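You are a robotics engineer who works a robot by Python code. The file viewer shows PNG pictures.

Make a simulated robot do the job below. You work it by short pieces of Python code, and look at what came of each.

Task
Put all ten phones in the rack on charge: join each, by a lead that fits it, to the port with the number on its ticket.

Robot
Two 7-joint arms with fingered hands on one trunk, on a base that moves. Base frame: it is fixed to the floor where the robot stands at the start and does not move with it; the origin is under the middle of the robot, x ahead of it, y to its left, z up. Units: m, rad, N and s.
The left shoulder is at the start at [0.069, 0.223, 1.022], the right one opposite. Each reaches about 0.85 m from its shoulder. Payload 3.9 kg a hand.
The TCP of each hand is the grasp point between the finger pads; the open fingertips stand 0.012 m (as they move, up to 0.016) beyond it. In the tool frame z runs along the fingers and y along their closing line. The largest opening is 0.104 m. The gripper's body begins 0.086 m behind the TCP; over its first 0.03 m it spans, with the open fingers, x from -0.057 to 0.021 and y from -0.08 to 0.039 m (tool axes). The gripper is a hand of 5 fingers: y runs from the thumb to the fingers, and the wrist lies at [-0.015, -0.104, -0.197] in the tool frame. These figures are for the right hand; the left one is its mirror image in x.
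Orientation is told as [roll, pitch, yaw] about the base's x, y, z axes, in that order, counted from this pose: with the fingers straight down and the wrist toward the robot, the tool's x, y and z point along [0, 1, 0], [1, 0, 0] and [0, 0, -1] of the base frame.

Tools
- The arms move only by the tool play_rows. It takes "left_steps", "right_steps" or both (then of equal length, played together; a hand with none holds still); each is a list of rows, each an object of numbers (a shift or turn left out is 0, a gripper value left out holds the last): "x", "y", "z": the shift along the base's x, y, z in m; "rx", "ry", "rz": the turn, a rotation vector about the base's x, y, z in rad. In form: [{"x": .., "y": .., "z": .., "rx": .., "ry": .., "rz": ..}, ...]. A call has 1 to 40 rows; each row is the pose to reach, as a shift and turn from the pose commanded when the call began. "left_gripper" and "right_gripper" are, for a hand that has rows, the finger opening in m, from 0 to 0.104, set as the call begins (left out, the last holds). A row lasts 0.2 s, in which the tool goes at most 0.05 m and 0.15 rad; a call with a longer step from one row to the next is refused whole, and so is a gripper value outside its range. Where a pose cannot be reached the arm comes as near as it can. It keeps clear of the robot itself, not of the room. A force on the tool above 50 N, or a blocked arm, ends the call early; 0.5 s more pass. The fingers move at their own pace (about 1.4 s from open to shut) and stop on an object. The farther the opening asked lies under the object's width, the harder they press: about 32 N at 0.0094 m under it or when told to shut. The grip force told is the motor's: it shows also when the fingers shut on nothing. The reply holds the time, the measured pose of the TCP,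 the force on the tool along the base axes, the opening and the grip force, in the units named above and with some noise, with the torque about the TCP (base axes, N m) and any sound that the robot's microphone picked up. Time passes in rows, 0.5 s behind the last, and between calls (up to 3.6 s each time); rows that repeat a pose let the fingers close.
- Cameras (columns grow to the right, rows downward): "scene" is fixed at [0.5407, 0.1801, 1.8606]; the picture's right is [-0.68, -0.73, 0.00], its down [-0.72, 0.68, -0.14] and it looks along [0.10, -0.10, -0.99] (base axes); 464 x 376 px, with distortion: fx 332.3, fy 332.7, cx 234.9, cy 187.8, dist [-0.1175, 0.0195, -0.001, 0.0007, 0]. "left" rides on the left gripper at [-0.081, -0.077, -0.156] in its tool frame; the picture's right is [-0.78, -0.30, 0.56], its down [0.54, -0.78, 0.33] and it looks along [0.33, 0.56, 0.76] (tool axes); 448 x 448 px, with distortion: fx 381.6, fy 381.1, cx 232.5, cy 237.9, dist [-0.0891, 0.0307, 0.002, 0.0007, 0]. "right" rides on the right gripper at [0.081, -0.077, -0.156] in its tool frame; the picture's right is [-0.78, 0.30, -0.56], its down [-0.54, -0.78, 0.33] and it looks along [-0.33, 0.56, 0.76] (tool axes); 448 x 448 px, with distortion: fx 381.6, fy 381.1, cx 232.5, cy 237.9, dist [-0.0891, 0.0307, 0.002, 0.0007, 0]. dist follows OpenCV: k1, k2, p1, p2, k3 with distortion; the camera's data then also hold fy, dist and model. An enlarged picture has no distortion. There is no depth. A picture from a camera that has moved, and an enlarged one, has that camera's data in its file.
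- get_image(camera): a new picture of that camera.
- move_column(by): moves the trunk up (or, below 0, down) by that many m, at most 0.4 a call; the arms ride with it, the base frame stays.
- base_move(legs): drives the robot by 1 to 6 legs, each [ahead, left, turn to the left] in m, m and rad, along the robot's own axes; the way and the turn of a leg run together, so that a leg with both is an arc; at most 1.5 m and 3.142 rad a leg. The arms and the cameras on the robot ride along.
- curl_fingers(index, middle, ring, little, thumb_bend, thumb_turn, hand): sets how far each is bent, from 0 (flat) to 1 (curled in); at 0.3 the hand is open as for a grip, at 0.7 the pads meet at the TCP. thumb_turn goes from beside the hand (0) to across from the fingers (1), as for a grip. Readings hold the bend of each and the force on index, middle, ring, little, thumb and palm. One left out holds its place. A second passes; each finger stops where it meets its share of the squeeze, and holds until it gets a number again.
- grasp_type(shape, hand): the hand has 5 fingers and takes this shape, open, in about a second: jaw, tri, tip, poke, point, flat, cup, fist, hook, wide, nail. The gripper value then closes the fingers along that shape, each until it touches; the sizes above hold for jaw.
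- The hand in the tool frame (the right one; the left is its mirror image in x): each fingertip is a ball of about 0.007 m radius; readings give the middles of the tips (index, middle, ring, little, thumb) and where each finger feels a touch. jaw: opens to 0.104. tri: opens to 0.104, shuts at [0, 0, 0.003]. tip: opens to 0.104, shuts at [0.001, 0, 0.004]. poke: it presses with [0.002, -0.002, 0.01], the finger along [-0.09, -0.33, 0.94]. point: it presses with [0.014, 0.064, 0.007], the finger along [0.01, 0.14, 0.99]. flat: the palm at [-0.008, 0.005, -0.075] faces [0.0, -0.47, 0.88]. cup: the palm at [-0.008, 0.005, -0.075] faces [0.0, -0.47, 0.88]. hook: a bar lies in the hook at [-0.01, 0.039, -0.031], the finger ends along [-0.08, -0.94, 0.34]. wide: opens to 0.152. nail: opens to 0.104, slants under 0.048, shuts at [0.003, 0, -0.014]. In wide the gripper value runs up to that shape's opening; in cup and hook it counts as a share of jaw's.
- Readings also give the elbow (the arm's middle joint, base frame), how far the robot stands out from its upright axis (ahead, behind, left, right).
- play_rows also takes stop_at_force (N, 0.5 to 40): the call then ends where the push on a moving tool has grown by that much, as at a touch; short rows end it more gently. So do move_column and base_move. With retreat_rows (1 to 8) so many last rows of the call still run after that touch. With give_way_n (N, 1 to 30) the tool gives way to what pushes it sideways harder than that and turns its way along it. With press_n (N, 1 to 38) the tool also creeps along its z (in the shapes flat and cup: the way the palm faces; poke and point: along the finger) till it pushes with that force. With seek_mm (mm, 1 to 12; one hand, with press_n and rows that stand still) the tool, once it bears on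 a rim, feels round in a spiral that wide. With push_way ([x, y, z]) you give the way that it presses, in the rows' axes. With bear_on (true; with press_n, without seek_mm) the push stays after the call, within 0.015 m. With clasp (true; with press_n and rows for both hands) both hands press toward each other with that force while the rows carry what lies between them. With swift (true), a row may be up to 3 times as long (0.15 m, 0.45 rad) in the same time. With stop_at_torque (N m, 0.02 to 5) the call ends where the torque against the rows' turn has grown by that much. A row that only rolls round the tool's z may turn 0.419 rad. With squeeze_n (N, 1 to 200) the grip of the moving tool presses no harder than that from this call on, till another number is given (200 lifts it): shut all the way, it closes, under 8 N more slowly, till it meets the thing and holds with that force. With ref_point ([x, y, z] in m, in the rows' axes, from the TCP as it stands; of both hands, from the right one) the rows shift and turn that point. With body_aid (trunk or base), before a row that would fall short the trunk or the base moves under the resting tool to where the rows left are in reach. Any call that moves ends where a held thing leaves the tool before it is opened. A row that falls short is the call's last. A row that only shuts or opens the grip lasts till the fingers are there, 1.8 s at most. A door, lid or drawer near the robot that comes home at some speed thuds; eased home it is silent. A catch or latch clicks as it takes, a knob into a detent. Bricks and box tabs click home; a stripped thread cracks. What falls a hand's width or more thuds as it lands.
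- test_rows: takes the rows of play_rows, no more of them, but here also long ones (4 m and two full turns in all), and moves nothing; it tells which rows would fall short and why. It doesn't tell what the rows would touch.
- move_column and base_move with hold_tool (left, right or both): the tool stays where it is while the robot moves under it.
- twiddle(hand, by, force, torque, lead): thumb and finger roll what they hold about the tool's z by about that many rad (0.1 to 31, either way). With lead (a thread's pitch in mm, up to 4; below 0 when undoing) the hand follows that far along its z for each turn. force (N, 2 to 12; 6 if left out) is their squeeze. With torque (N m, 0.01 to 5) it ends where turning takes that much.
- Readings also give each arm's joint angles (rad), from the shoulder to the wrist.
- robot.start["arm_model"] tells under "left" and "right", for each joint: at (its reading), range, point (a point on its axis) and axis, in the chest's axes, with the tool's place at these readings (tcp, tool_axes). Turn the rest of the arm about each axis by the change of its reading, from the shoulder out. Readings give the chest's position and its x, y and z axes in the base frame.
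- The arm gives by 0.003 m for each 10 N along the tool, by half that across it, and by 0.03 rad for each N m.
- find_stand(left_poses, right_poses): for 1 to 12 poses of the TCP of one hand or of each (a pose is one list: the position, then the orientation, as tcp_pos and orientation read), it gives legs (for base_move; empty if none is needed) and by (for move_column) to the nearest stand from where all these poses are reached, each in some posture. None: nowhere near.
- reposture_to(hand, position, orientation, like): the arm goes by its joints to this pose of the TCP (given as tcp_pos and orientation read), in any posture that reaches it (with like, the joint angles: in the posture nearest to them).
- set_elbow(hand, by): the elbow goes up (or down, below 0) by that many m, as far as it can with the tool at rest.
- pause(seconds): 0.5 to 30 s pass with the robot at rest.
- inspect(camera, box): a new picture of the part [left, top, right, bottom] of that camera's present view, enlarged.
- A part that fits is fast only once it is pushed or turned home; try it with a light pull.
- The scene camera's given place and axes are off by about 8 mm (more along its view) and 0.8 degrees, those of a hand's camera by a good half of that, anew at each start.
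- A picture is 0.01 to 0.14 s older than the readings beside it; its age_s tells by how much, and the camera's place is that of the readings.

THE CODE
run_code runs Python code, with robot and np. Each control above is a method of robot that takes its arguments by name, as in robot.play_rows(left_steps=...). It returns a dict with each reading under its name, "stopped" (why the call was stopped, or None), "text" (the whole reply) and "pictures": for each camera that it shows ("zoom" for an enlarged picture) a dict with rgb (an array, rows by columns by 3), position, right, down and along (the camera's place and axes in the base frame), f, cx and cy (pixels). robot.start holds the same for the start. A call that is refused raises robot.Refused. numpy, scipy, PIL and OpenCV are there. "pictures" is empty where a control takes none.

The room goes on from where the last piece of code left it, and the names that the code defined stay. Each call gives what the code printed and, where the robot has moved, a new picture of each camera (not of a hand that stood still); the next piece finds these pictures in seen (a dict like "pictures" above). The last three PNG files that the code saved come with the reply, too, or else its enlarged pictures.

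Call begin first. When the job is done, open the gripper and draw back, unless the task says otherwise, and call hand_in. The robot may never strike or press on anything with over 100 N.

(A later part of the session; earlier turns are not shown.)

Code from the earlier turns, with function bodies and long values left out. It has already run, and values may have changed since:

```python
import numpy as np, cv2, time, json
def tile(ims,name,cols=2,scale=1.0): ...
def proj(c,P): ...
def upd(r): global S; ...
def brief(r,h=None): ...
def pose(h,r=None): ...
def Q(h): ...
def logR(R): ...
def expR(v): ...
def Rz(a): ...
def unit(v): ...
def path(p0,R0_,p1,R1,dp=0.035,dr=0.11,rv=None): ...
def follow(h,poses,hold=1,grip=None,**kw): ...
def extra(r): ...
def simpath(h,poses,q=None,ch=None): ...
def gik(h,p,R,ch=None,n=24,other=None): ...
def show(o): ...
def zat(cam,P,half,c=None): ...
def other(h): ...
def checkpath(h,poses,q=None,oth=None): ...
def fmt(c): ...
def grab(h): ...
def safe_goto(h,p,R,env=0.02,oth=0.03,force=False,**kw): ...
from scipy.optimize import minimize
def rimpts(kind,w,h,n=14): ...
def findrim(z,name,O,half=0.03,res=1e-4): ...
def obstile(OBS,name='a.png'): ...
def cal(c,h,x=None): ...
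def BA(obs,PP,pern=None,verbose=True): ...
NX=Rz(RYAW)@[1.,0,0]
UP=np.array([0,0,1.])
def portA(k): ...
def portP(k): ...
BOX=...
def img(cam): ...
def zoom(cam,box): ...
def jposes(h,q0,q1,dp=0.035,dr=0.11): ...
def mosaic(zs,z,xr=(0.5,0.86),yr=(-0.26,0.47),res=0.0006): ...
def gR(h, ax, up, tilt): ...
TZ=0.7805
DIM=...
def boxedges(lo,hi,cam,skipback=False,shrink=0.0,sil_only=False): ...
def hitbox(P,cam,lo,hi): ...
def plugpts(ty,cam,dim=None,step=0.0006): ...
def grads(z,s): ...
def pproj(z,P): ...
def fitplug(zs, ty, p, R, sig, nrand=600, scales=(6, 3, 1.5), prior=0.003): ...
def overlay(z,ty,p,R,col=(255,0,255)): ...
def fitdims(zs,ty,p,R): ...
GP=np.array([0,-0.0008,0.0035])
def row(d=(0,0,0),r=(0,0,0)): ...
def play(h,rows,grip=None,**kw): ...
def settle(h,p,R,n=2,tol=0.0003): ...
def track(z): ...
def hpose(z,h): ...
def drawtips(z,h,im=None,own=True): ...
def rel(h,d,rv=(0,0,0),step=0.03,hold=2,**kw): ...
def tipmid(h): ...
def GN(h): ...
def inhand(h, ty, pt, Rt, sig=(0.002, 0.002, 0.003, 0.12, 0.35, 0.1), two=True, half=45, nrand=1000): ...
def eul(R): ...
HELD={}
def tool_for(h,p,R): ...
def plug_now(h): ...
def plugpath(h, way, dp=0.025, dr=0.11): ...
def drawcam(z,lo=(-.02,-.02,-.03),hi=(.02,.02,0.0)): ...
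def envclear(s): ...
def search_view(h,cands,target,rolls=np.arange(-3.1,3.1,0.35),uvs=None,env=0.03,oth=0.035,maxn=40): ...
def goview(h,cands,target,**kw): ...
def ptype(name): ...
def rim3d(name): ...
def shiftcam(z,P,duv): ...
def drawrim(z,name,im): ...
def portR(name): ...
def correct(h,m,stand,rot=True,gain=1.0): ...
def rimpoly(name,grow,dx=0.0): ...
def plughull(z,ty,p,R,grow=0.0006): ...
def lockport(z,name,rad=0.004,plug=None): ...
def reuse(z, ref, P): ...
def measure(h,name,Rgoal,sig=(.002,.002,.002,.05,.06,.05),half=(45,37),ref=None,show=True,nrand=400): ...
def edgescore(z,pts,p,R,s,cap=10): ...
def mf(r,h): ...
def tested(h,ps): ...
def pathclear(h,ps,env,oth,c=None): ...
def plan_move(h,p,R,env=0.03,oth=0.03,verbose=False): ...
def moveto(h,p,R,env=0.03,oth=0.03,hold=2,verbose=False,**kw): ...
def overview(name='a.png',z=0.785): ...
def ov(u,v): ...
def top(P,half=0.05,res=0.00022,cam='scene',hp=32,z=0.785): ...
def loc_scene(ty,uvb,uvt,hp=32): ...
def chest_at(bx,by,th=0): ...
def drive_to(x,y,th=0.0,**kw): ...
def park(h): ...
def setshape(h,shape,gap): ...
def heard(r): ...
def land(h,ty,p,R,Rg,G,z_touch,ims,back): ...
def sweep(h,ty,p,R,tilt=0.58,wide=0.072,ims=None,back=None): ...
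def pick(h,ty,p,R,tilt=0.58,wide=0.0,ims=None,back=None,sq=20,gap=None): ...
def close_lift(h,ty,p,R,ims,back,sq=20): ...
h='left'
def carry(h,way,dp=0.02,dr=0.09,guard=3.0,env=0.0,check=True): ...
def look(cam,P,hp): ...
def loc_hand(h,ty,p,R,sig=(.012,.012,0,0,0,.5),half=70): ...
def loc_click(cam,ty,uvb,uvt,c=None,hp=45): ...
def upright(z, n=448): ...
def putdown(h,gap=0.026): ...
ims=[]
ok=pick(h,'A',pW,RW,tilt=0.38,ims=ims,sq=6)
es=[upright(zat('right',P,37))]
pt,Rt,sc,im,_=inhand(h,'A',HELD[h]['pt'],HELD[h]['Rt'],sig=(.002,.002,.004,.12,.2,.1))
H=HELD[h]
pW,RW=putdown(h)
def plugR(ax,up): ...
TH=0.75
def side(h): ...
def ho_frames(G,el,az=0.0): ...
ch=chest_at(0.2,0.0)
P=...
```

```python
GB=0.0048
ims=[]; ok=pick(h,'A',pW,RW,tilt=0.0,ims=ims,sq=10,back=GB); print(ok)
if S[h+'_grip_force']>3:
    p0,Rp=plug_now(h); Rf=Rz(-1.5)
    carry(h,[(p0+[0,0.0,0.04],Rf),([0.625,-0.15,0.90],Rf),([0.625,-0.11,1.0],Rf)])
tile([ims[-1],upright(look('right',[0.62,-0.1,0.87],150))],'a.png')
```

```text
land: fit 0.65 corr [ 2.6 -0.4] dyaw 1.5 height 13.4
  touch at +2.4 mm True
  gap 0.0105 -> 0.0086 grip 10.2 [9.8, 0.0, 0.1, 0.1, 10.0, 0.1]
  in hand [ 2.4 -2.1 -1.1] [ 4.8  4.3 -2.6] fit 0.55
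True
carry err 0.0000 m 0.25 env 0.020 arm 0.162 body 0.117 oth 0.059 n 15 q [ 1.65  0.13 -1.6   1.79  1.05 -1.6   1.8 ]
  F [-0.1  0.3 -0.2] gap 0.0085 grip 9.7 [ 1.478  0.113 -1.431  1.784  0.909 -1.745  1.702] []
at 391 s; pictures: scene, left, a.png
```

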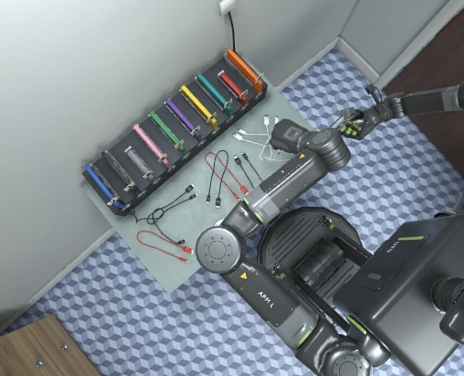

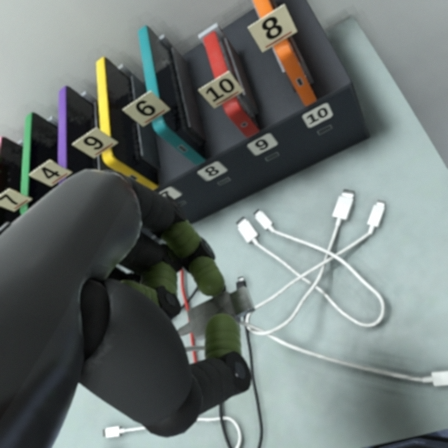

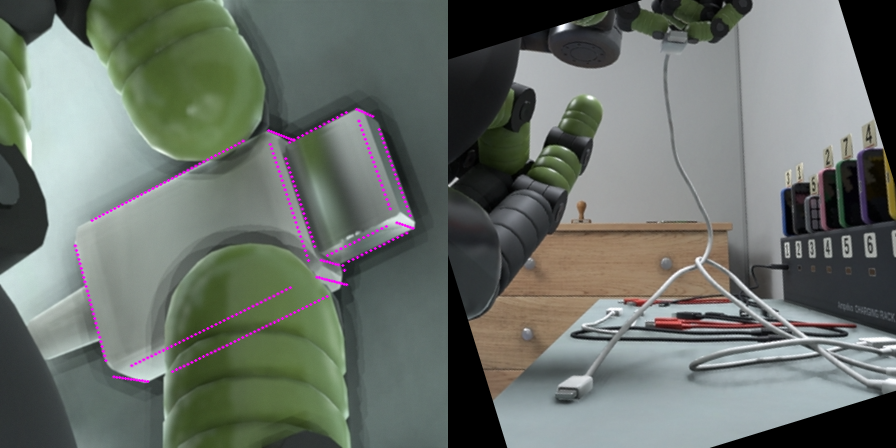

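```python
carry(h,[([0.60,-0.10,1.08],Rf)]); a=upright(look('right',[0.62,-0.1,0.89],150))
carry(h,[([0.59,-0.08,1.14],Rf)]); b=upright(look('right',[0.62,-0.1,0.89],150))
tile([a,b],'a.png')
```

```text
carry err 0.0000 m 0.35 env 0.155 arm 0.307 body 0.123 oth 0.216 n 5 q [ 1.9   0.15 -1.59  1.85  1.31 -1.59  1.84]
  F [0.3 0.1 0.3] gap 0.0085 grip 10.1 [ 1.785  0.138 -1.475  1.841  1.22  -1.716  1.806] []
carry err 0.0000 m 0.37 env 0.215 arm 0.377 body 0.111 oth 0.273 n 4 q [ 2.07  0.22 -1.57  1.87  1.48 -1.58  1.79]
  F [ 0.1 -0.1 -0.1] gap 0.0085 grip 9.9 [ 1.962  0.206 -1.449  1.868  1.407 -1.71   1.777] []
at 399 s; pictures: scene, left, a.png
```

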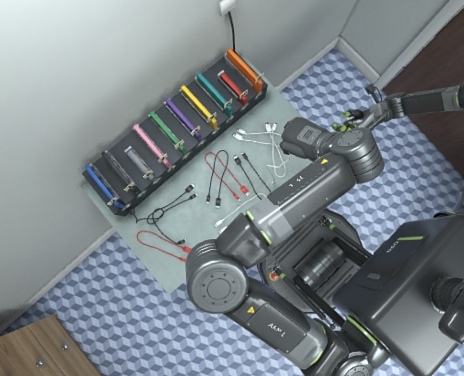

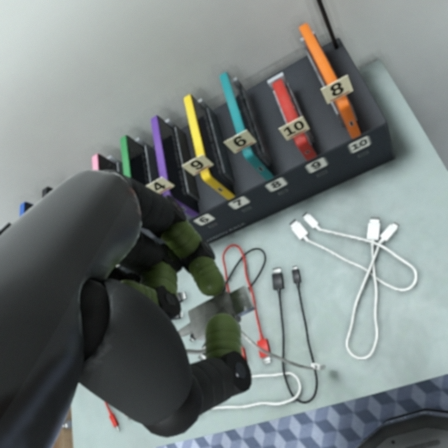

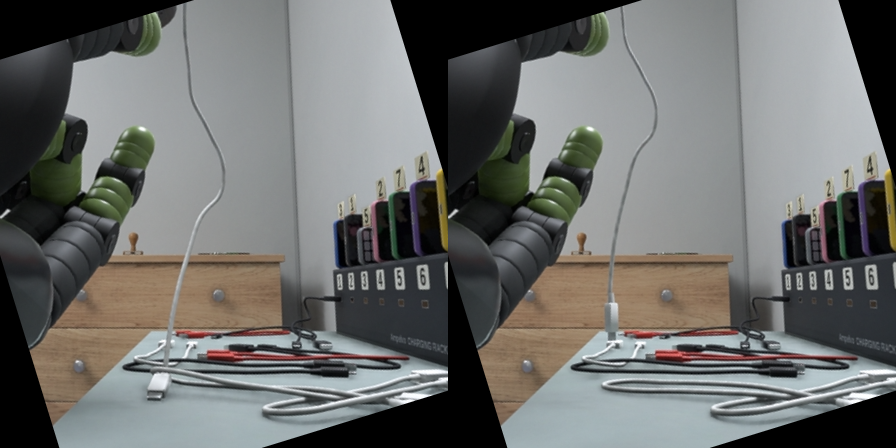

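```python
G='left'; T_='right'
Rp,RG,RT=ho_frames(G,0.0)
def ready(h,P,R,want=None):
    return moveto(h,P,R)
safe_goto('right',pose('right')[0]+[0,0,0.15],pose('right')[1])
r=carry(G,[([0.66,-0.04,1.17],Rp)],guard=None)
Pr=np.array([0.64,-0.25,1.1]); 
for o in gik('right',Pr,RT,n=12)[:4]: show(o)
print(Q('right')); r=moveto('right',Pr,RT,verbose=True); print(Q('right'))
```

```text
carry err 0.0000 m 0.38 env 0.215 arm 0.315 body 0.120 oth 0.221 n 23 q [ 1.73  0.76 -1.53  1.82  2.26 -0.8   2.53]
  F [-0.1 -0.2 -0.2] gap 0.0075 grip 9.8 [ 1.377  0.674 -1.059  1.829  1.918 -1.051  2.738] []
   q [ 0.88  1.48 -0.76  2.24 -1.47  0.76 -0.12] m 0.27 env 0.368 body 0.240 oth 1.000 el [ 0.26 -0.57  1.17]
   q [ 0.34  1.1  -0.    2.24 -1.64  1.18 -0.11] m 0.27 env 0.375 body 0.240 oth 1.000 el [ 0.28 -0.54  1.05]
   q [-0.37  1.73  0.37  2.24 -1.33  0.54 -0.18] m 0.27 env 0.371 body 0.240 oth 1.000 el [ 0.26 -0.57  1.24]
   q [-0.18  2.05  0.    2.24  2.37 -0.23  2.5 ] m 0.27 env 0.402 body 0.240 oth 1.000 el [ 0.27 -0.54  1.33]
[ 1.351  1.546 -1.894  1.911  0.269  0.991 -1.923]
err 0.0000 m 0.27 env 0.214 arm 0.342 body 0.239 oth 0.212 n 8 q [ 1.42  1.51 -1.33  2.24 -1.44  0.71 -0.13]
[ 1.51   1.515 -1.407  2.25  -1.431  0.712 -0.127]
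at 411 s; pictures: scene, right, left
```

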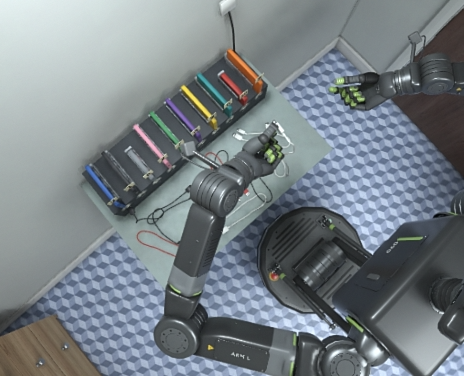

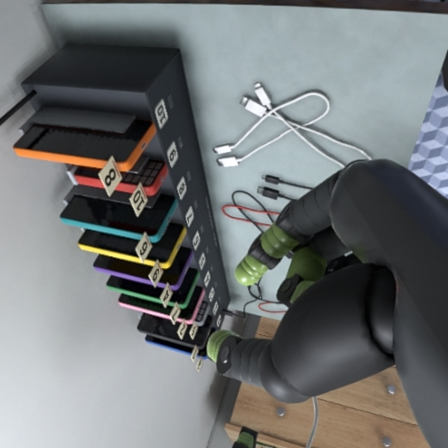

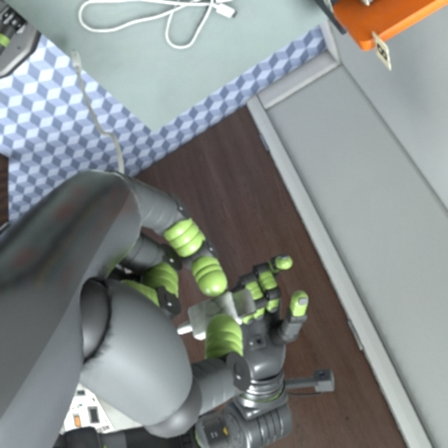

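```python
drive_to(0.2,0.27); upd(robot.pause(seconds=3))
carry(G,[([0.655,0.245,1.15],Rp)],guard=None); upd(robot.pause(seconds=3))
carry(G,[([0.66,0.245,1.10],Rp),([0.69,0.245,1.05],Rp)],guard=None,dp=0.01)
setshape(T_,'tip',0.03)
TB={'A':0.0175,'M':0.0155,'C':0.016,'B':0.0165}
def taker_pose(G,p,R,ty,off=0.0):
    T=other(G); n=R[:,2]*np.sign(R[:,2]@[0,-side(G),0]); RT=gR(T,R[:,0],n,TH)
    return p-TB[ty]*R[:,0]+off*n-RT@GP,RT,n
p,R=plug_now(G); pT,RT,n=taker_pose(G,p,R,'A',0.035)
ps=path(*pose(T_),pT,RT); print(fmt(checkpath(T_,ps)))
r=follow(T_,ps,hold=3)
za=zat(G,p-0.008*R[:,0],60); zb=zat(T_,p-0.008*R[:,0],60); tile([za,zb],'a.png')
```

```text
base [0.1953, 0.265, -0.002]
carry err 0.0001 m 0.34 env 0.217 arm 0.321 body 0.237 oth 0.211 n 2 q [ 1.58  0.75 -1.4   1.85  2.11 -0.83  2.6 ]
  F [ 0.  -0.1 -0.4] gap 0.0083 grip 9.3 [ 1.34   0.684 -1.07   1.855  1.892 -1.019  2.726] []
carry err 0.0002 m 0.35 env 0.144 arm 0.244 body 0.239 oth 0.210 n 12 q [ 1.41  0.7  -1.48  1.7   2.12 -0.75  2.35]
  F [-0.1 -0.1 -0.3] gap 0.009 grip 10.4 [ 1.15   0.646 -1.11   1.712  1.848 -0.953  2.478] []
err 0.0000 m 0.22 env 0.172 arm 0.308 body 0.173 oth 0.039 n 6 q [ 1.35  0.93 -1.41  2.24 -2.22  0.83  0.65]
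at 427 s; pictures: scene, right, left, a.png
```

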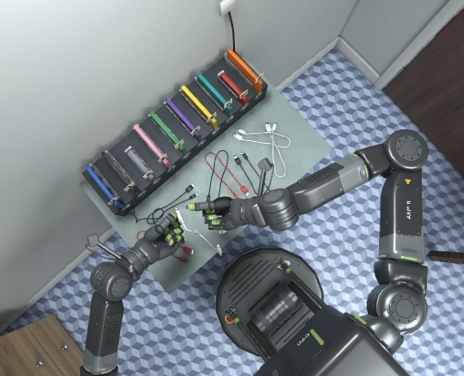

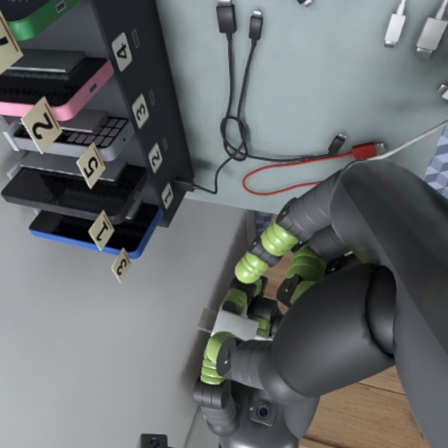

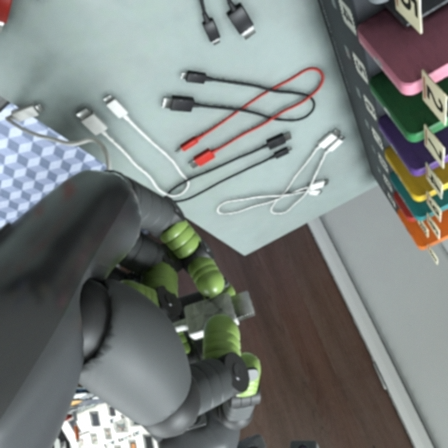

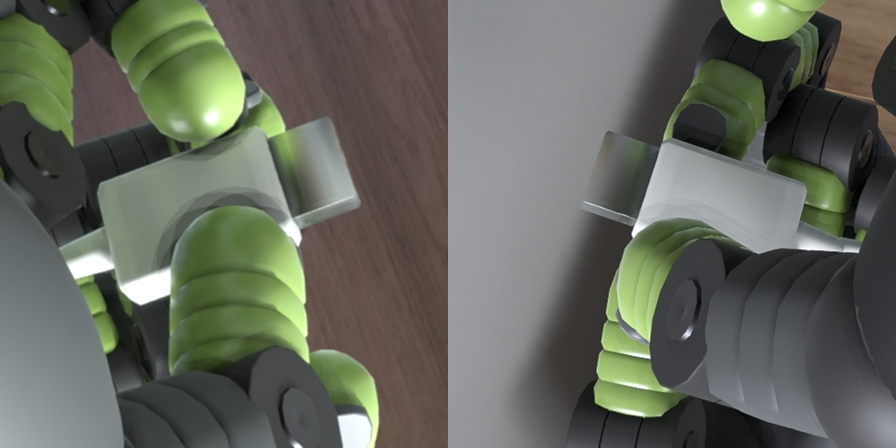

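```python
def ho_measure(G,guess=None,sig=(.005,.005,.005,.08,.08,.06),nrand=2500):
    T=other(G); H=HELD[G]; ty=H['ty']; p,R=plug_now(G); ctr=p-0.008*R[:,0]
    zb=zat(T,ctr,50); pT,RT=hpose(zb,T)
    if guess is not None: p=p+guess
    p2,R2,sc=fitplug([zb],ty,p,R,sig,nrand=nrand)
    rel_=R2.T@(pT+RT@GP-p2); 
    print('  taker sees: fit %.2f shift'%sc,((p2-p)*1e3).round(1),'rot',np.degrees(logR(R.T@R2)).round(1),'tips in plug frame',(rel_*1e3).round(1))
    return dict(p=p2,R=R2,pT=pT,RT=RT,sc=sc,im=overlay(zb,ty,p2,R2),d=p2-plug_now(G)[0],rel=rel_)
pt,Rt,sc,im,_=inhand(G,'A',HELD[G]['pt'],HELD[G]['Rt'],sig=(.002,.002,.002,.15,.2,.15),two=False,half=50); H=HELD[G]; print((H['Rt0'].T@(pt-H['pt0'])*1e3).round(1),eul(H['Rt0'].T@Rt),sc); H.update(pt=pt,Rt=Rt)
ims=im; m=ho_measure(G); ims.append(m['im'])
pT,RT,n=taker_pose(G,m['p'],m['R'],'A',0.016); rel(T_,pT-m['pT'],logR(RT@m['RT'].T),step=0.01,hold=3)
m=ho_measure(G,m['d'],sig=(.003,.003,.003,.06,.06,.05),nrand=1000); ims.append(m['im'])
ims.append(zat('scene',m['p'],32))
tile(ims,'a.png',2)
```

```text
[ 0.4 -2.3 -3.5] [ 4.2 16.1 -7.9] 0.5343634302875977
  taker sees: fit 0.53 shift [-3.3 -6.  -1.5] rot [-0.1  7.3  1.2] tips in plug frame [ -6.2  -2.1 -31.9]
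  taker sees: fit 0.64 shift [ 0.8 -1.4  0.1] rot [-1.8  9.   0.8] tips in plug frame [-16.1  -0.8 -15.5]
at 429 s; pictures: scene, right, a.png
```

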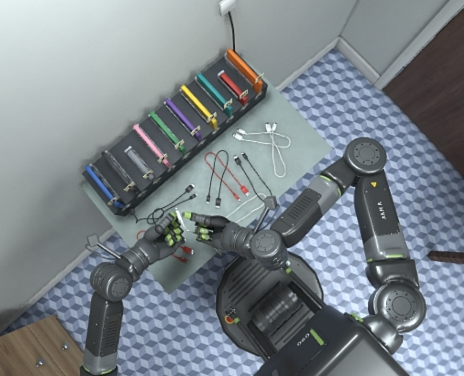

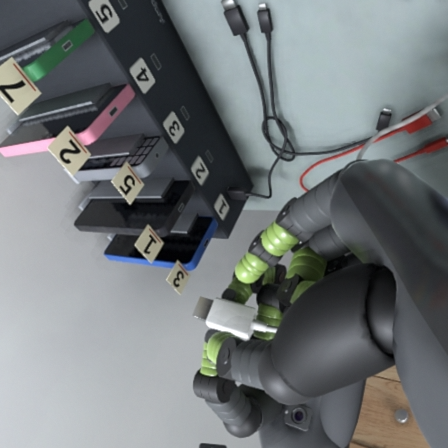

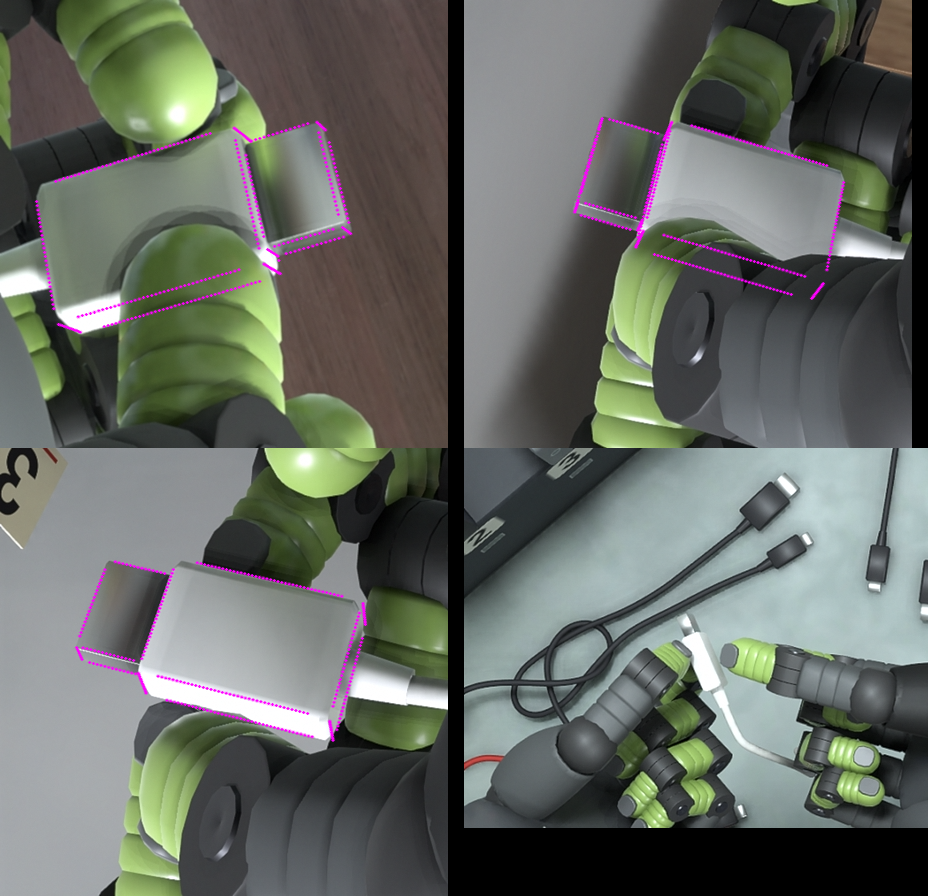

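```python
def viewshift(z,ty,p,R,rad=0.006,s=2.5):
    pts=plugpts(ty,R.T@(z['position']-p)); dep=(p-z['position'])@z['along']; st_=1.5*s*dep/z['f']*0.7
    a=np.arange(-rad,rad+1e-9,st_); best=(-1,None)
    P,D,W=pts[:3]; Pw=P@R.T+p; uv=pproj(z,Pw); t=pproj(z,Pw+D@R.T*1e-4)-uv; t/=np.linalg.norm(t,axis=1)[:,None]+1e-9
    Dd=np.stack(np.meshgrid(a,a),-1).reshape(-1,2); X=(uv[None]+Dd[:,None]*z['f']/dep).astype(np.float32)
    Gm=np.concatenate([cv2.remap(grads(z,s),X[i:i+20000,:,0],X[i:i+20000,:,1],cv2.INTER_LINEAR) for i in range(0,len(X),20000)])
    nn=Gm[...,0]*t[:,1]**2-2*Gm[...,1]*t[:,0]*t[:,1]+Gm[...,2]*t[:,0]**2; tt=Gm[...,0]+Gm[...,2]-nn
    v=(np.tanh(np.maximum(np.sqrt(np.maximum(nn,0))-0.7*np.sqrt(np.maximum(tt,0)),0)/10)*W).sum(1)/W.sum()-0.02*(Dd**2).sum(1)/rad**2
    i=v.argmax(); return Dd[i],v[i]
def fitfree(zs,ty,p,R,rads,rots=((0,0,0),),dsig=0.003):
    # every view gets its own image shift; the pose is told in the frame of the first view
    best=[]
    for rv in rots:
        R1=R@expR(rv); o=[viewshift(z,ty,p,R1,rad,3 if z['f']/np.linalg.norm(p-z['position'])>4000 else 2) for z,rad in zip(zs,rads)]
        best.append((np.mean([a[1] for a in o]),R1,np.array([a[0] for a in o])))
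    best.sort(key=lambda a:-a[0]); res=[]
    v0=unit(p-zs[0]['position'])
    for _,R1,sh in best[:2]:
        def unpack(x):
            RR=R1@expR(x[:3]*0.03); return RR,[p+(x[3]*1e-3*v0 if i==0 else 0)+(x[4+2*i]*z['right']+x[5+2*i]*z['down'])*1e-3 for i,z in enumerate(zs)]
        x=np.r_[0,0,0,0,sh.ravel()*1e3]
        for s in (3,1.5):
            RR,ps=unpack(x); pts=[plugpts(ty,RR.T@(z['position']-q)) for z,q in zip(zs,ps)]
            def f(x):
                RR,ps=unpack(x); return -np.mean([edgescore(z,pt,q,RR,s) for z,pt,q in zip(zs,pts,ps)])+0.002*(x[3]*1e-3/dsig)**2+0.0003*(x[:3]**2).sum()
            for rep in range(2):
                o=minimize(f,x,method='Nelder-Mead',options=dict(xatol=1e-2,fatol=1e-4,maxfev=700,adaptive=True,initial_simplex=np.r_[[x],x+np.diag(np.r_[[1,1,1,1.5],[0.15]*(2*len(zs))])*s/2*(-1)**rep])); x=o.x
        res.append((o.fun,)+unpack(x))
    res.sort(key=lambda a:a[0]); f_,RR,ps=res[0]
    return ps,RR,-f_
def ho_measure(G,guess=None,wide=False):
    T=other(G); H=HELD[G]; ty=H['ty']; p,R=plug_now(G); ctr=p-0.008*R[:,0]
    zs=[zat(T,ctr,50),zat(G,ctr,50),zat('scene',ctr,32)]; pT,RT=hpose(zs[0],T); pG,RG=hpose(zs[1],G)
    if guess is not None: p=p+guess
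    rots=[(0,a,b) for a in (-0.3,-0.15,0,0.15,0.3) for b in (-0.12,0,0.12)] if wide else [(0,0,0),(0,0.08,0),(0,-0.08,0)]
    ps,R2,sc=fitfree(zs,ty,p,R,[0.008 if wide else 0.004,0.005,0.007],rots); p2=ps[0]
    H['Rt']=RG.T@R2; rel_=R2.T@(pT+RT@GP-p2)
    print('  fit %.2f shifts'%sc,[((q-p)*1e3).round(1) for q in ps],'rot',np.degrees(logR(R.T@R2)).round(1),'tips in plug frame',(rel_*1e3).round(1))
    return dict(p=p2,R=R2,pT=pT,RT=RT,sc=sc,ims=[overlay(z,ty,q,R2) for z,q in zip(zs,ps)],d=p2-plug_now(G)[0],rel=rel_,zs=zs,ps=ps)
t0=time.time(); m=ho_measure(G,wide=True); print(time.time()-t0,eul(H['Rt0'].T@H['Rt'])); tile(m['ims'],'a.png',3)
```

```text
fit 0.58 shifts [array([-1.6, -6.7, -2. ]), array([ 2.4,  0.4, -2.2]), array([-1.7, -5.3,  0.3])] rot [3.2 7.7 4.1] tips in plug frame [-17.1  -1.6 -15.7]
12.915700197219849 [ 9.4 23.3 -2.6]
at 429 s; pictures: a.png
```

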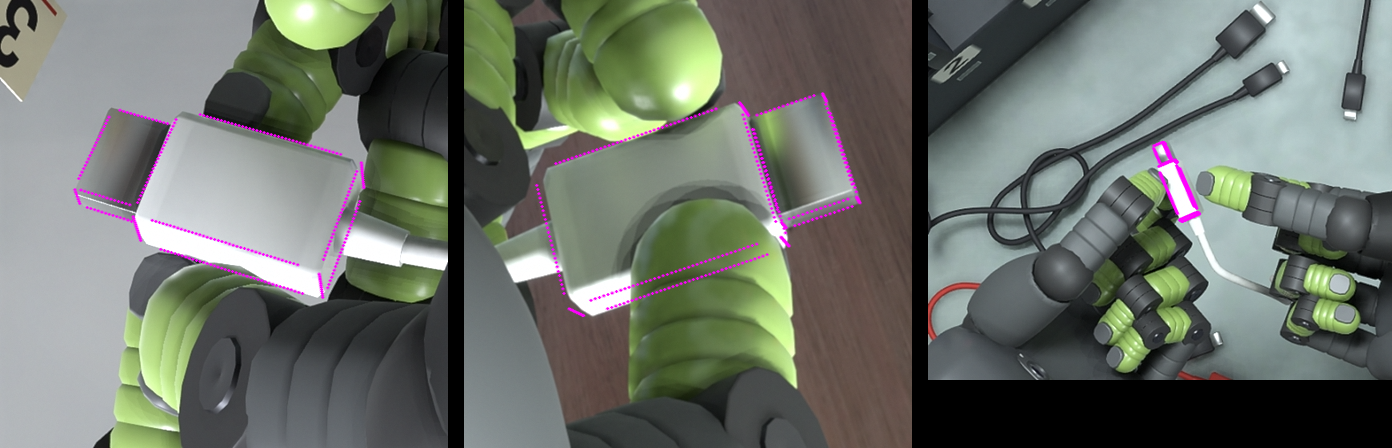

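```python
def ho_step(G,m,off,rot=True):
    T=other(G); pT,RT,n=taker_pose(G,m['p'],m['R'],HELD[G]['ty'],off)
    if not rot: RT=m['RT']; pT=m['p']-TB[HELD[G]['ty']]*m['R'][:,0]+off*n-RT@GP
    return rel(T,pT-m['pT'],logR(RT@m['RT'].T),step=0.006,hold=3)
ho_step(G,m,0.0); brief(S)
m=ho_measure(G,m['d']); tile(m['ims'],'a.png',3)
```

```text
left p [0.6809 0.2402 1.045 ] o [ 2.605  1.474 -2.037] F [2.2, 3.3, 0.2] T [0.12, -0.07, -0.04] gap 0.0091 grip 9.8 ff [15.4, 0.0, 0.1, 0.0, 11.3, 0.0]
right p [0.6646 0.2427 1.0435] o [-2.724  1.492  0.912] F [-1.9, -4.0, 0.6] T [-0.09, 0.05, -0.03] gap 0.0274 grip 0.0 ff [0.0, 0.1, 0.0, 0.0, 0.0, 0.0]
  fit 0.52 shifts [array([-1.5, -0.3,  1.3]), array([-0.7,  0.9, -1.1]), array([-0. ,  1.6, -0.1])] rot [-0.9  2.   0.4] tips in plug frame [-17.9   1.2  -3.9]
at 431 s; pictures: scene, right, a.png
```

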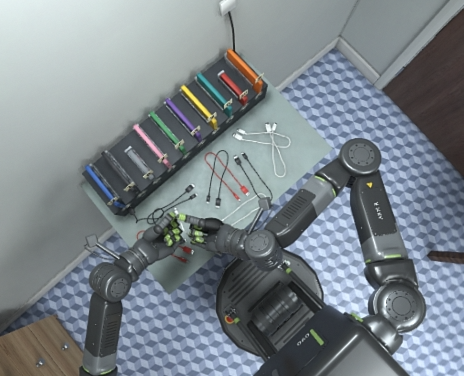

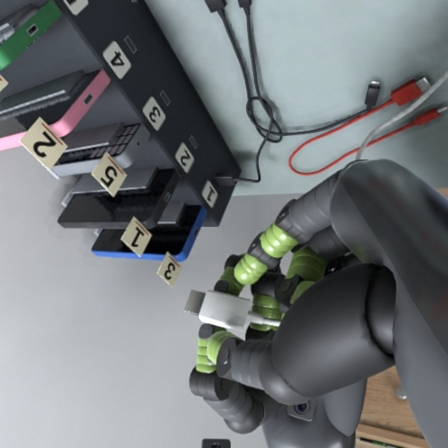

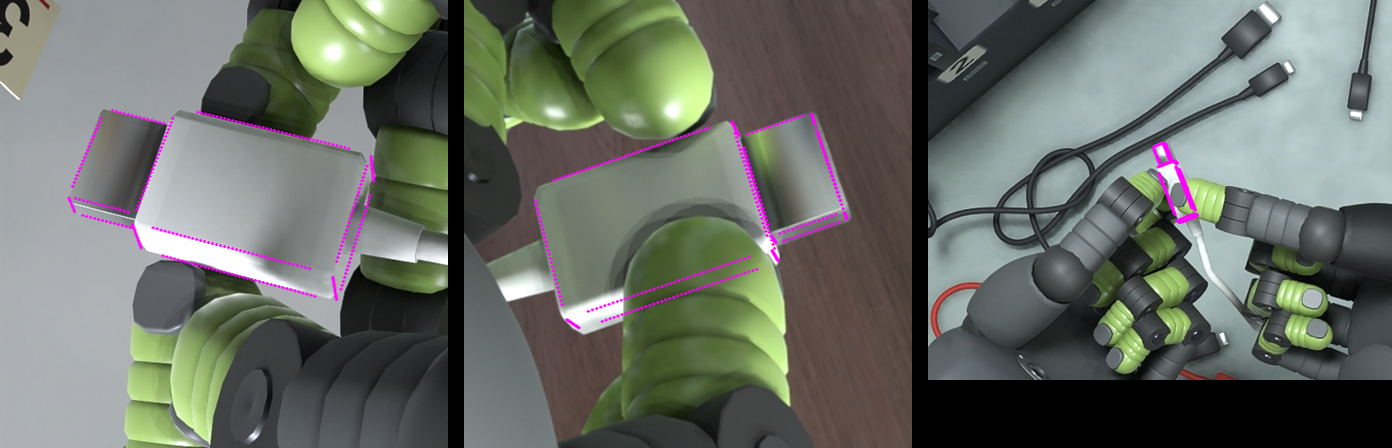

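```python
R=m['R']; r=rel(T_,-0.003*R[:,0],hold=3); print(mf(r,T_).round(1))
r=play(T_,[row()]*4,grip=0.021); print(mf(r,T_).round(1),r['right_fingertips'][0],r['right_fingertips'][4])
m=ho_measure(G,m['d'])
zs=m['zs'][2]; u=proj(zs,m['ps'][2]-0.012*m['R'][:,0])
tile(m['ims'][:2]+[cv2.resize(cv2.getRectSubPix(zs['rgb'],(150,150),(float(u[0]),float(u[1]))),(448,448),interpolation=cv2.INTER_CUBIC)],'a.png',3)
```

```text
[-2.4 -3.1  0.8]
[-1.9 -1.7  0.2] [0.0008, 0.0176, 0.0034] [0.0, -0.0188, 0.0031]
  fit 0.40 shifts [array([-2. , -3.9, -0.4]), array([ 1.5,  0.7, -2.1]), array([-6.1,  3.7, -1. ])] rot [-5.9 11.9 -0.7] tips in plug frame [-19.3   1.2  -0.9]
at 438 s; pictures: scene, right, a.png
```

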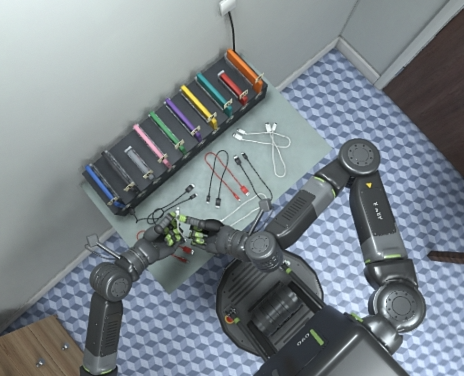

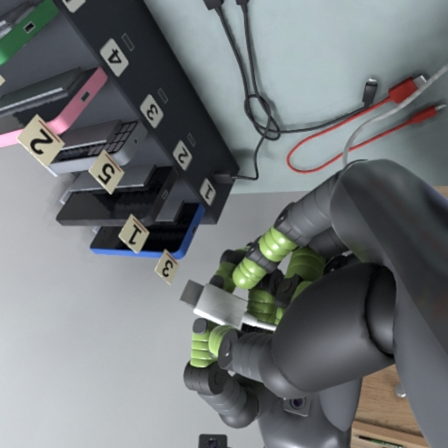

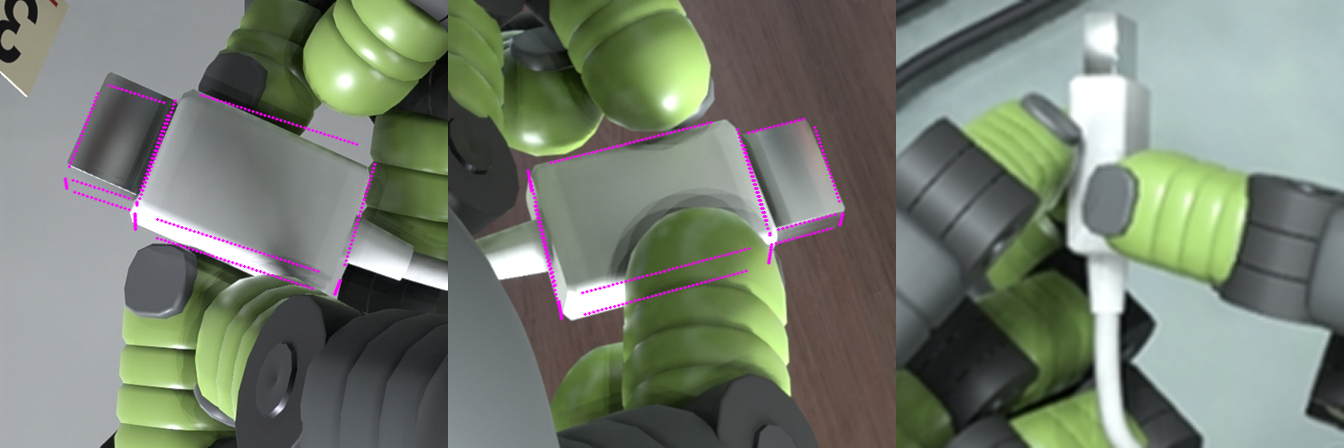

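```python
def scene_close(P,n=150):
    z=zat('scene',P,32); u=proj(z,P)
    return cv2.resize(cv2.getRectSubPix(z['rgb'],(n,n),(float(u[0]),float(u[1]))),(448,448),interpolation=cv2.INTER_CUBIC)
r=rel(T_,0.001*np.array([0,1.,0]),hold=2)
r=play(T_,[row()]*6,grip=0.0,squeeze_n=5); brief(r); print([l for l in extra(r) if 'touch' in l],r['right_fingertips'][0],r['right_fingertips'][4])
P=pose(T_)[0]; tile([zat(T_,P,50),zat(G,P,50),scene_close(P)],'a.png',3)
```

```text
left p [0.6797 0.2382 1.0461] o [ 2.599  1.468 -2.048] F [2.6, 2.2, 0.4] T [-0.05, 0.0, -0.03] gap 0.0086 grip 10.1 ff [10.0, 0.1, 0.0, 0.0, 11.2, 0.0]
right p [0.6629 0.2439 1.0462] o [-2.73   1.489  0.906] F [-2.6, -1.6, -0.5] T [0.03, -0.01, -0.03] gap 0.0081 grip 4.9 ff [2.9, 0.1, 0.0, 0.1, 4.1, 0.1]
['left_touch: [[0.0, 0.0044, -0.0076], -, -, -, [0.0012, -0.0113, -0.007]]', 'right_touch: [[0.0007, 0.0059, 0.0071], -, -, -, [-0.0028, -0.0098, 0.0103]]'] [0.0022, 0.008, 0.0023] [0.0014, -0.01, 0.0007]
at 441 s; pictures: scene, right, a.png
```

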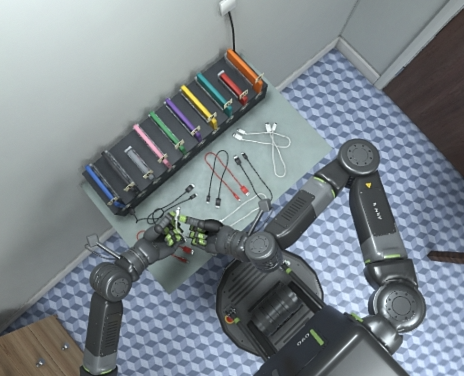

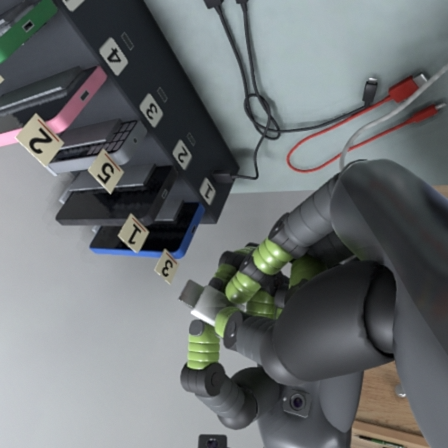

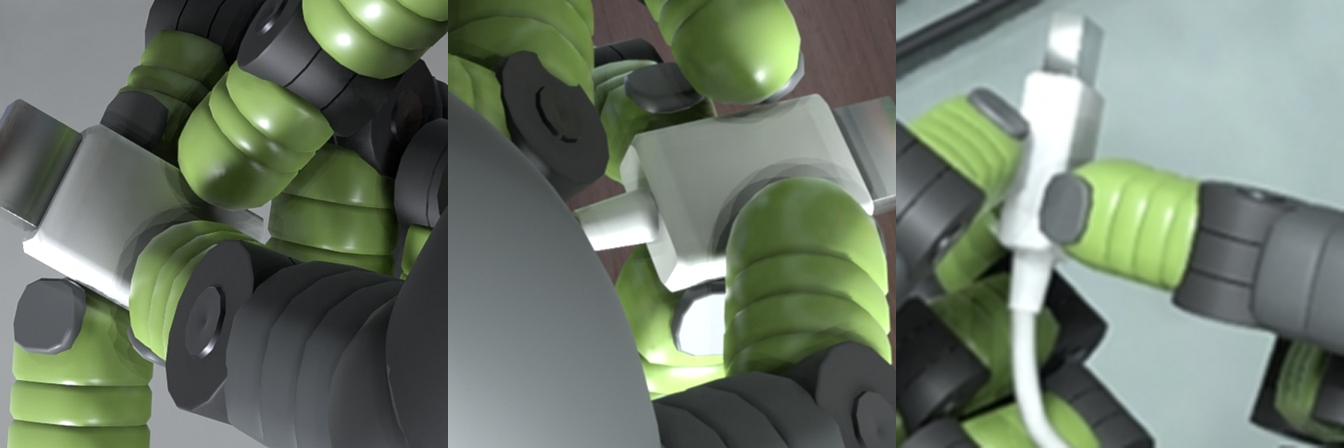

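```python
play(T_,[row()]*4,grip=0.028); RT=pose(T_)[1]; rel(T_,-0.05*RT[:,2],step=0.01)
moveto(T_,[0.60,-0.08,1.05],RT)
H=HELD[G]; H['pt']=H['pt0']; H['Rt']=H['Rt0']
r=carry(G,[([0.68,0.24,1.0],Rz(-1.57)),([0.66,0.21,0.83],Rz(-1.57))],guard=None,dp=0.015)
r=rel(G,[0,0,-0.022],step=0.004); brief(r,G)
z=zat(G,pose(G)[0],70); tile([z,upright(zat('right',pose(G)[0],60))],'a.png')
```

```text
carry err 0.0000 m 0.57 env 0.046 arm 0.203 body 0.184 oth 0.182 n 37 q [ 1.31  0.17 -1.78  1.63  0.6  -1.37  1.68]
  F [ 0.1 -0.1 -0.3] gap 0.0072 grip 10.0 [ 1.407  0.141 -1.883  1.637  0.668 -1.321  1.766] []
left p [0.6634 0.2181 0.7996] o [ 0.006 -0.007  0.003] F [1.3, 0.5, -0.3] T [-0.01, 0.03, 0.0] gap 0.0072 grip 10.2 ff [9.4, 0.0, 0.0, 0.1, 9.4, 0.1]
at 458 s; pictures: scene, right, left, a.png
```

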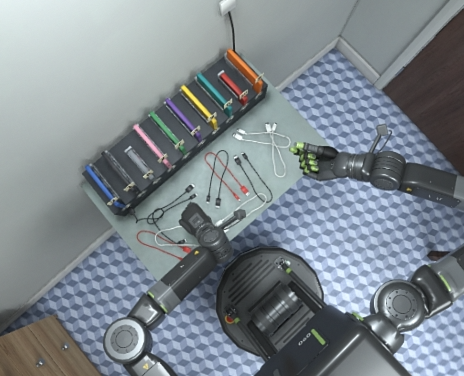

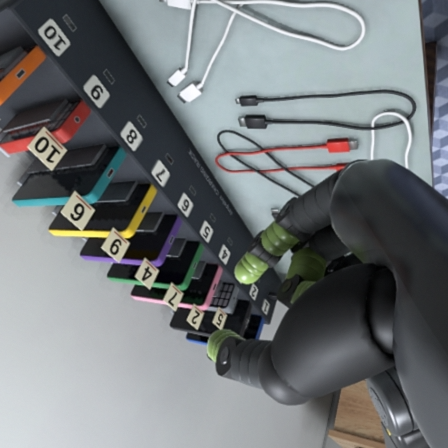

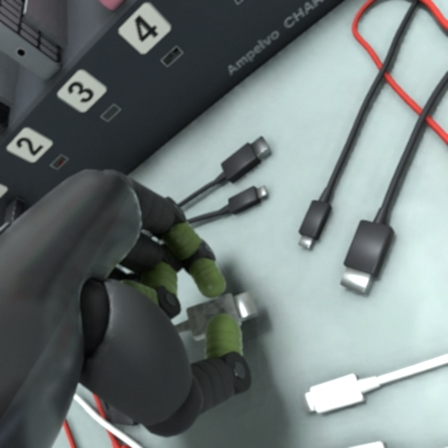

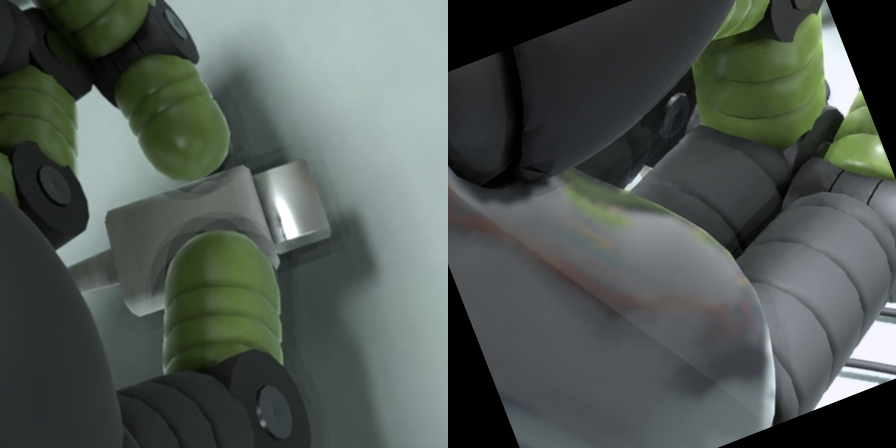

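```python
def putdown(h,gap=0.026):
    r=rel(h,[0,0,-0.03],step=0.002,hold=0,stop_at_force=2.5); p,R=plug_now(h); play(h,[row()]*3,grip=gap); ty=HELD.pop(h)['ty']; rel(h,[0,0,0.025])
    p[2]=TZ+DIM[ty][2]/2; return p,Rz(np.arctan2(R[1,0],R[0,0]))
pW,RW=putdown(G)
GBK={'A':0.0185,'M':0.0155,'C':0.0165,'B':0.017}
ims=[]; ok=pick(G,'A',pW,RW,tilt=0.0,ims=ims,sq=16,back=GBK['A']); print(ok)
def clampR(T,R):
    z=-R[:,0]; y=-R[:,2]*np.sign(R[2,2]); return np.array([np.cross(y,z),y,z]).T
CB=0.005
def clamp_pose(T,p,R,off):
    RT=clampR(T,R); return p+(off-CB)*R[:,0]-RT@GP,RT
if ok:
    p0,Rp=plug_now(G); Rf=Rz(-np.pi/2)
    carry(G,[(p0+[0,0,0.04],Rf),([0.67,0.23,0.93],Rf)],guard=None)
    play(T_,[row()]*2,grip=0.022)
    pT,RT=clamp_pose(T_,*plug_now(G),0.035); r=moveto(T_,pT,RT,oth=0.02,hold=3); print(Q(T_))
    P=plug_now(G)[0]; tile([zat(T_,P,50),zat(G,P,50),scene_close(P,200)],'a.png',3)
```

```text
stopped: stopped in row 12 (left hand): the force on the tool changed by as much as was asked; the commanded pose now lies on the row's line, as far along as the tool got
  land: fit 0.58 corr [ 1.6 -3.7] dyaw -9.3 height 14.4
  touch at -3.0 mm True
  gap 0.0115 -> 0.0079 grip 15.6 [16.0, 0.0, 0.0, 0.1, 16.0, 0.0]
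  in hand [ 2.3 -0.5  1.5] [-3.2  9.4 -0.3] fit 0.54
True
carry err 0.0000 m 0.61 env 0.016 arm 0.177 body 0.179 oth 0.219 n 9 q [ 1.35  0.41 -1.57  1.9   0.63 -1.37  1.63]
  F [ 0.2  0.  -0. ] gap 0.0092 grip 15.6 [ 1.524  0.387 -1.754  1.904  0.702 -1.283  1.765] []
[ 1.203  0.867 -1.461  1.613 -0.956  0.864 -1.236]
at 482 s; pictures: scene, right, left, a.png
```

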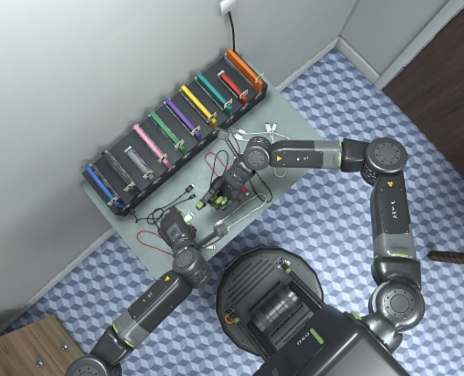

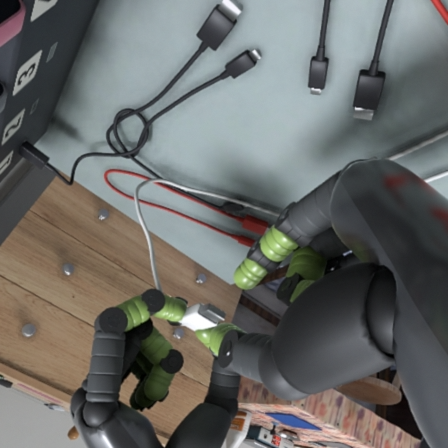

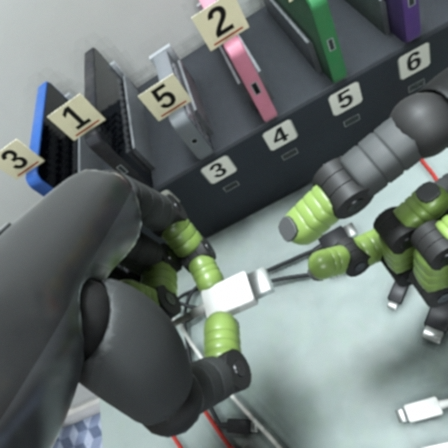

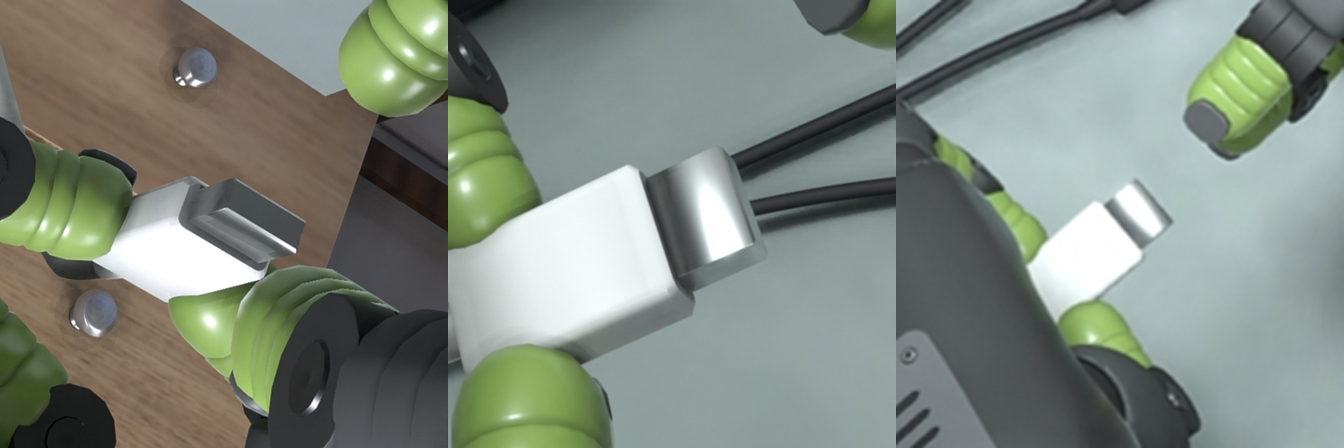

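```python
def fitfree(zs,ty,p,R,rads,rots=((0,0,0),),dsig=0.003,nbest=2):
    best=[]
    for rv in rots:
        R1=R@expR(rv); o=[viewshift(z,ty,p,R1,rad,3 if z['f']/np.linalg.norm(p-z['position'])>4000 else 2) for z,rad in zip(zs,rads)]
        best.append((np.mean([a[1] for a in o]),R1,np.array([a[0] for a in o])))
    best.sort(key=lambda a:-a[0]); res=[]; V=[unit(p-z['position']) for z in zs]; n=len(zs)
    for _,R1,sh in best[:nbest]:
        def unpack(x):
            rv=x[:3]*0.03*([0,1,1] if ty=='B' else [1,1,1]) if False else x[:3]*0.03*np.array([ty!='B',1,1])
            return R1@expR(rv),[p+(x[3+3*i]*z['right']+x[4+3*i]*z['down']+x[5+3*i]*V[i])*1e-3 for i,z in enumerate(zs)]
        x=np.r_[0,0,0,np.c_[sh*1e3,np.zeros(n)].ravel()]
        for s in (3,1.5):
            RR,ps=unpack(x); pts=[plugpts(ty,RR.T@(z['position']-q)) for z,q in zip(zs,ps)]
            def f(x):
                RR,ps=unpack(x); return -np.mean([edgescore(z,pt,q,RR,s) for z,pt,q in zip(zs,pts,ps)])+0.002*((x[5::3]*1e-3/dsig)**2).sum()+0.0003*(x[:3]**2).sum()
            for rep in range(2):
                o=minimize(f,x,method='Nelder-Mead',options=dict(xatol=1e-2,fatol=1e-4,maxfev=600,adaptive=True,initial_simplex=np.r_[[x],x+np.diag(np.r_[[1,1,1],[0.15,0.15,1.5]*n])*s/2*(-1)**rep])); x=o.x
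        res.append((o.fun,)+unpack(x))
    res.sort(key=lambda a:a[0]); f_,RR,ps=res[0]
    return ps,RR,-f_
def pair(mover,holder,d=None,wide=False,half=50):
    H=HELD[holder]; ty=H['ty']; p,R=plug_now(holder); ctr=p-0.006*R[:,0]
    zs=[zat(mover,ctr,half),zat(holder,ctr,half)]; pM,RM=hpose(zs[0],mover); pH,RH=hpose(zs[1],holder)
    p=pH+RH@H['pt']; R=RH@H['Rt']
    rots=[(c,a,b) for a in (-0.36,-0.18,0,0.18,0.36) for b in (-0.15,0,0.15) for c in (0,)] if wide else [(0,0,0),(0,0.1,0),(0,-0.1,0)]
    ps,R2,sc=fitfree(zs,ty,p,R,[0.008 if wide else 0.005,0.006 if wide else 0.003],rots)
    H['Rt']=RH.T@R2; H['pt']=RH.T@(ps[1]-pH)
    # best place in the mover's frame: image position from its own camera, depth blended with the other camera's ray
    v0=unit(ps[0]-zs[0]['position']); v1=unit(ps[1]-zs[1]['position']); M=np.eye(3)-np.outer(v1,v1); a=v0@M@v0
    t=(v0@M@(ps[1]-ps[0])/0.002**2)/(a/0.002**2+1/0.0015**2); pm=ps[0]+t*v0
    rel_=R2.T@(pM+RM@(GP if S[mover+'_shape']=='tip' else GN(mover))-pm)
    print('  fit %.2f'%sc,'views differ',((ps[0]-ps[1])*1e3).round(1),'rot',np.degrees(logR(R.T@R2)).round(1),'%s tips in plug frame'%mover,(rel_*1e3).round(1))
    return dict(p=pm,R=R2,pM=pM,RM=RM,sc=sc,ims=[overlay(z,ty,q,R2) for z,q in zip(zs,ps)],rel=rel_,zs=zs,ps=ps)
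m=pair(T_,G,wide=True); ims=m['ims']
pT,RT=clamp_pose(T_,m['p'],m['R'],0.0); r=rel(T_,pT-m['pM'],logR(RT@m['RM'].T),step=0.006,hold=3); print(mf(r,T_).round(1))
m=pair(T_,G); tile(ims+m['ims'],'a.png')
```

```text
fit 0.49 views differ [-1.5 -2.   3.3] rot [ 2.3  0.1 -2.6] right tips in plug frame [33.5  3.8  3.9]
[-0.1  0.  -0.1]
  fit 0.38 views differ [-3.1  2.3  2.9] rot [-2.8  1.3  0.9] right tips in plug frame [-4.4 -1.5 -0.3]
at 484 s; pictures: scene, right, a.png
```

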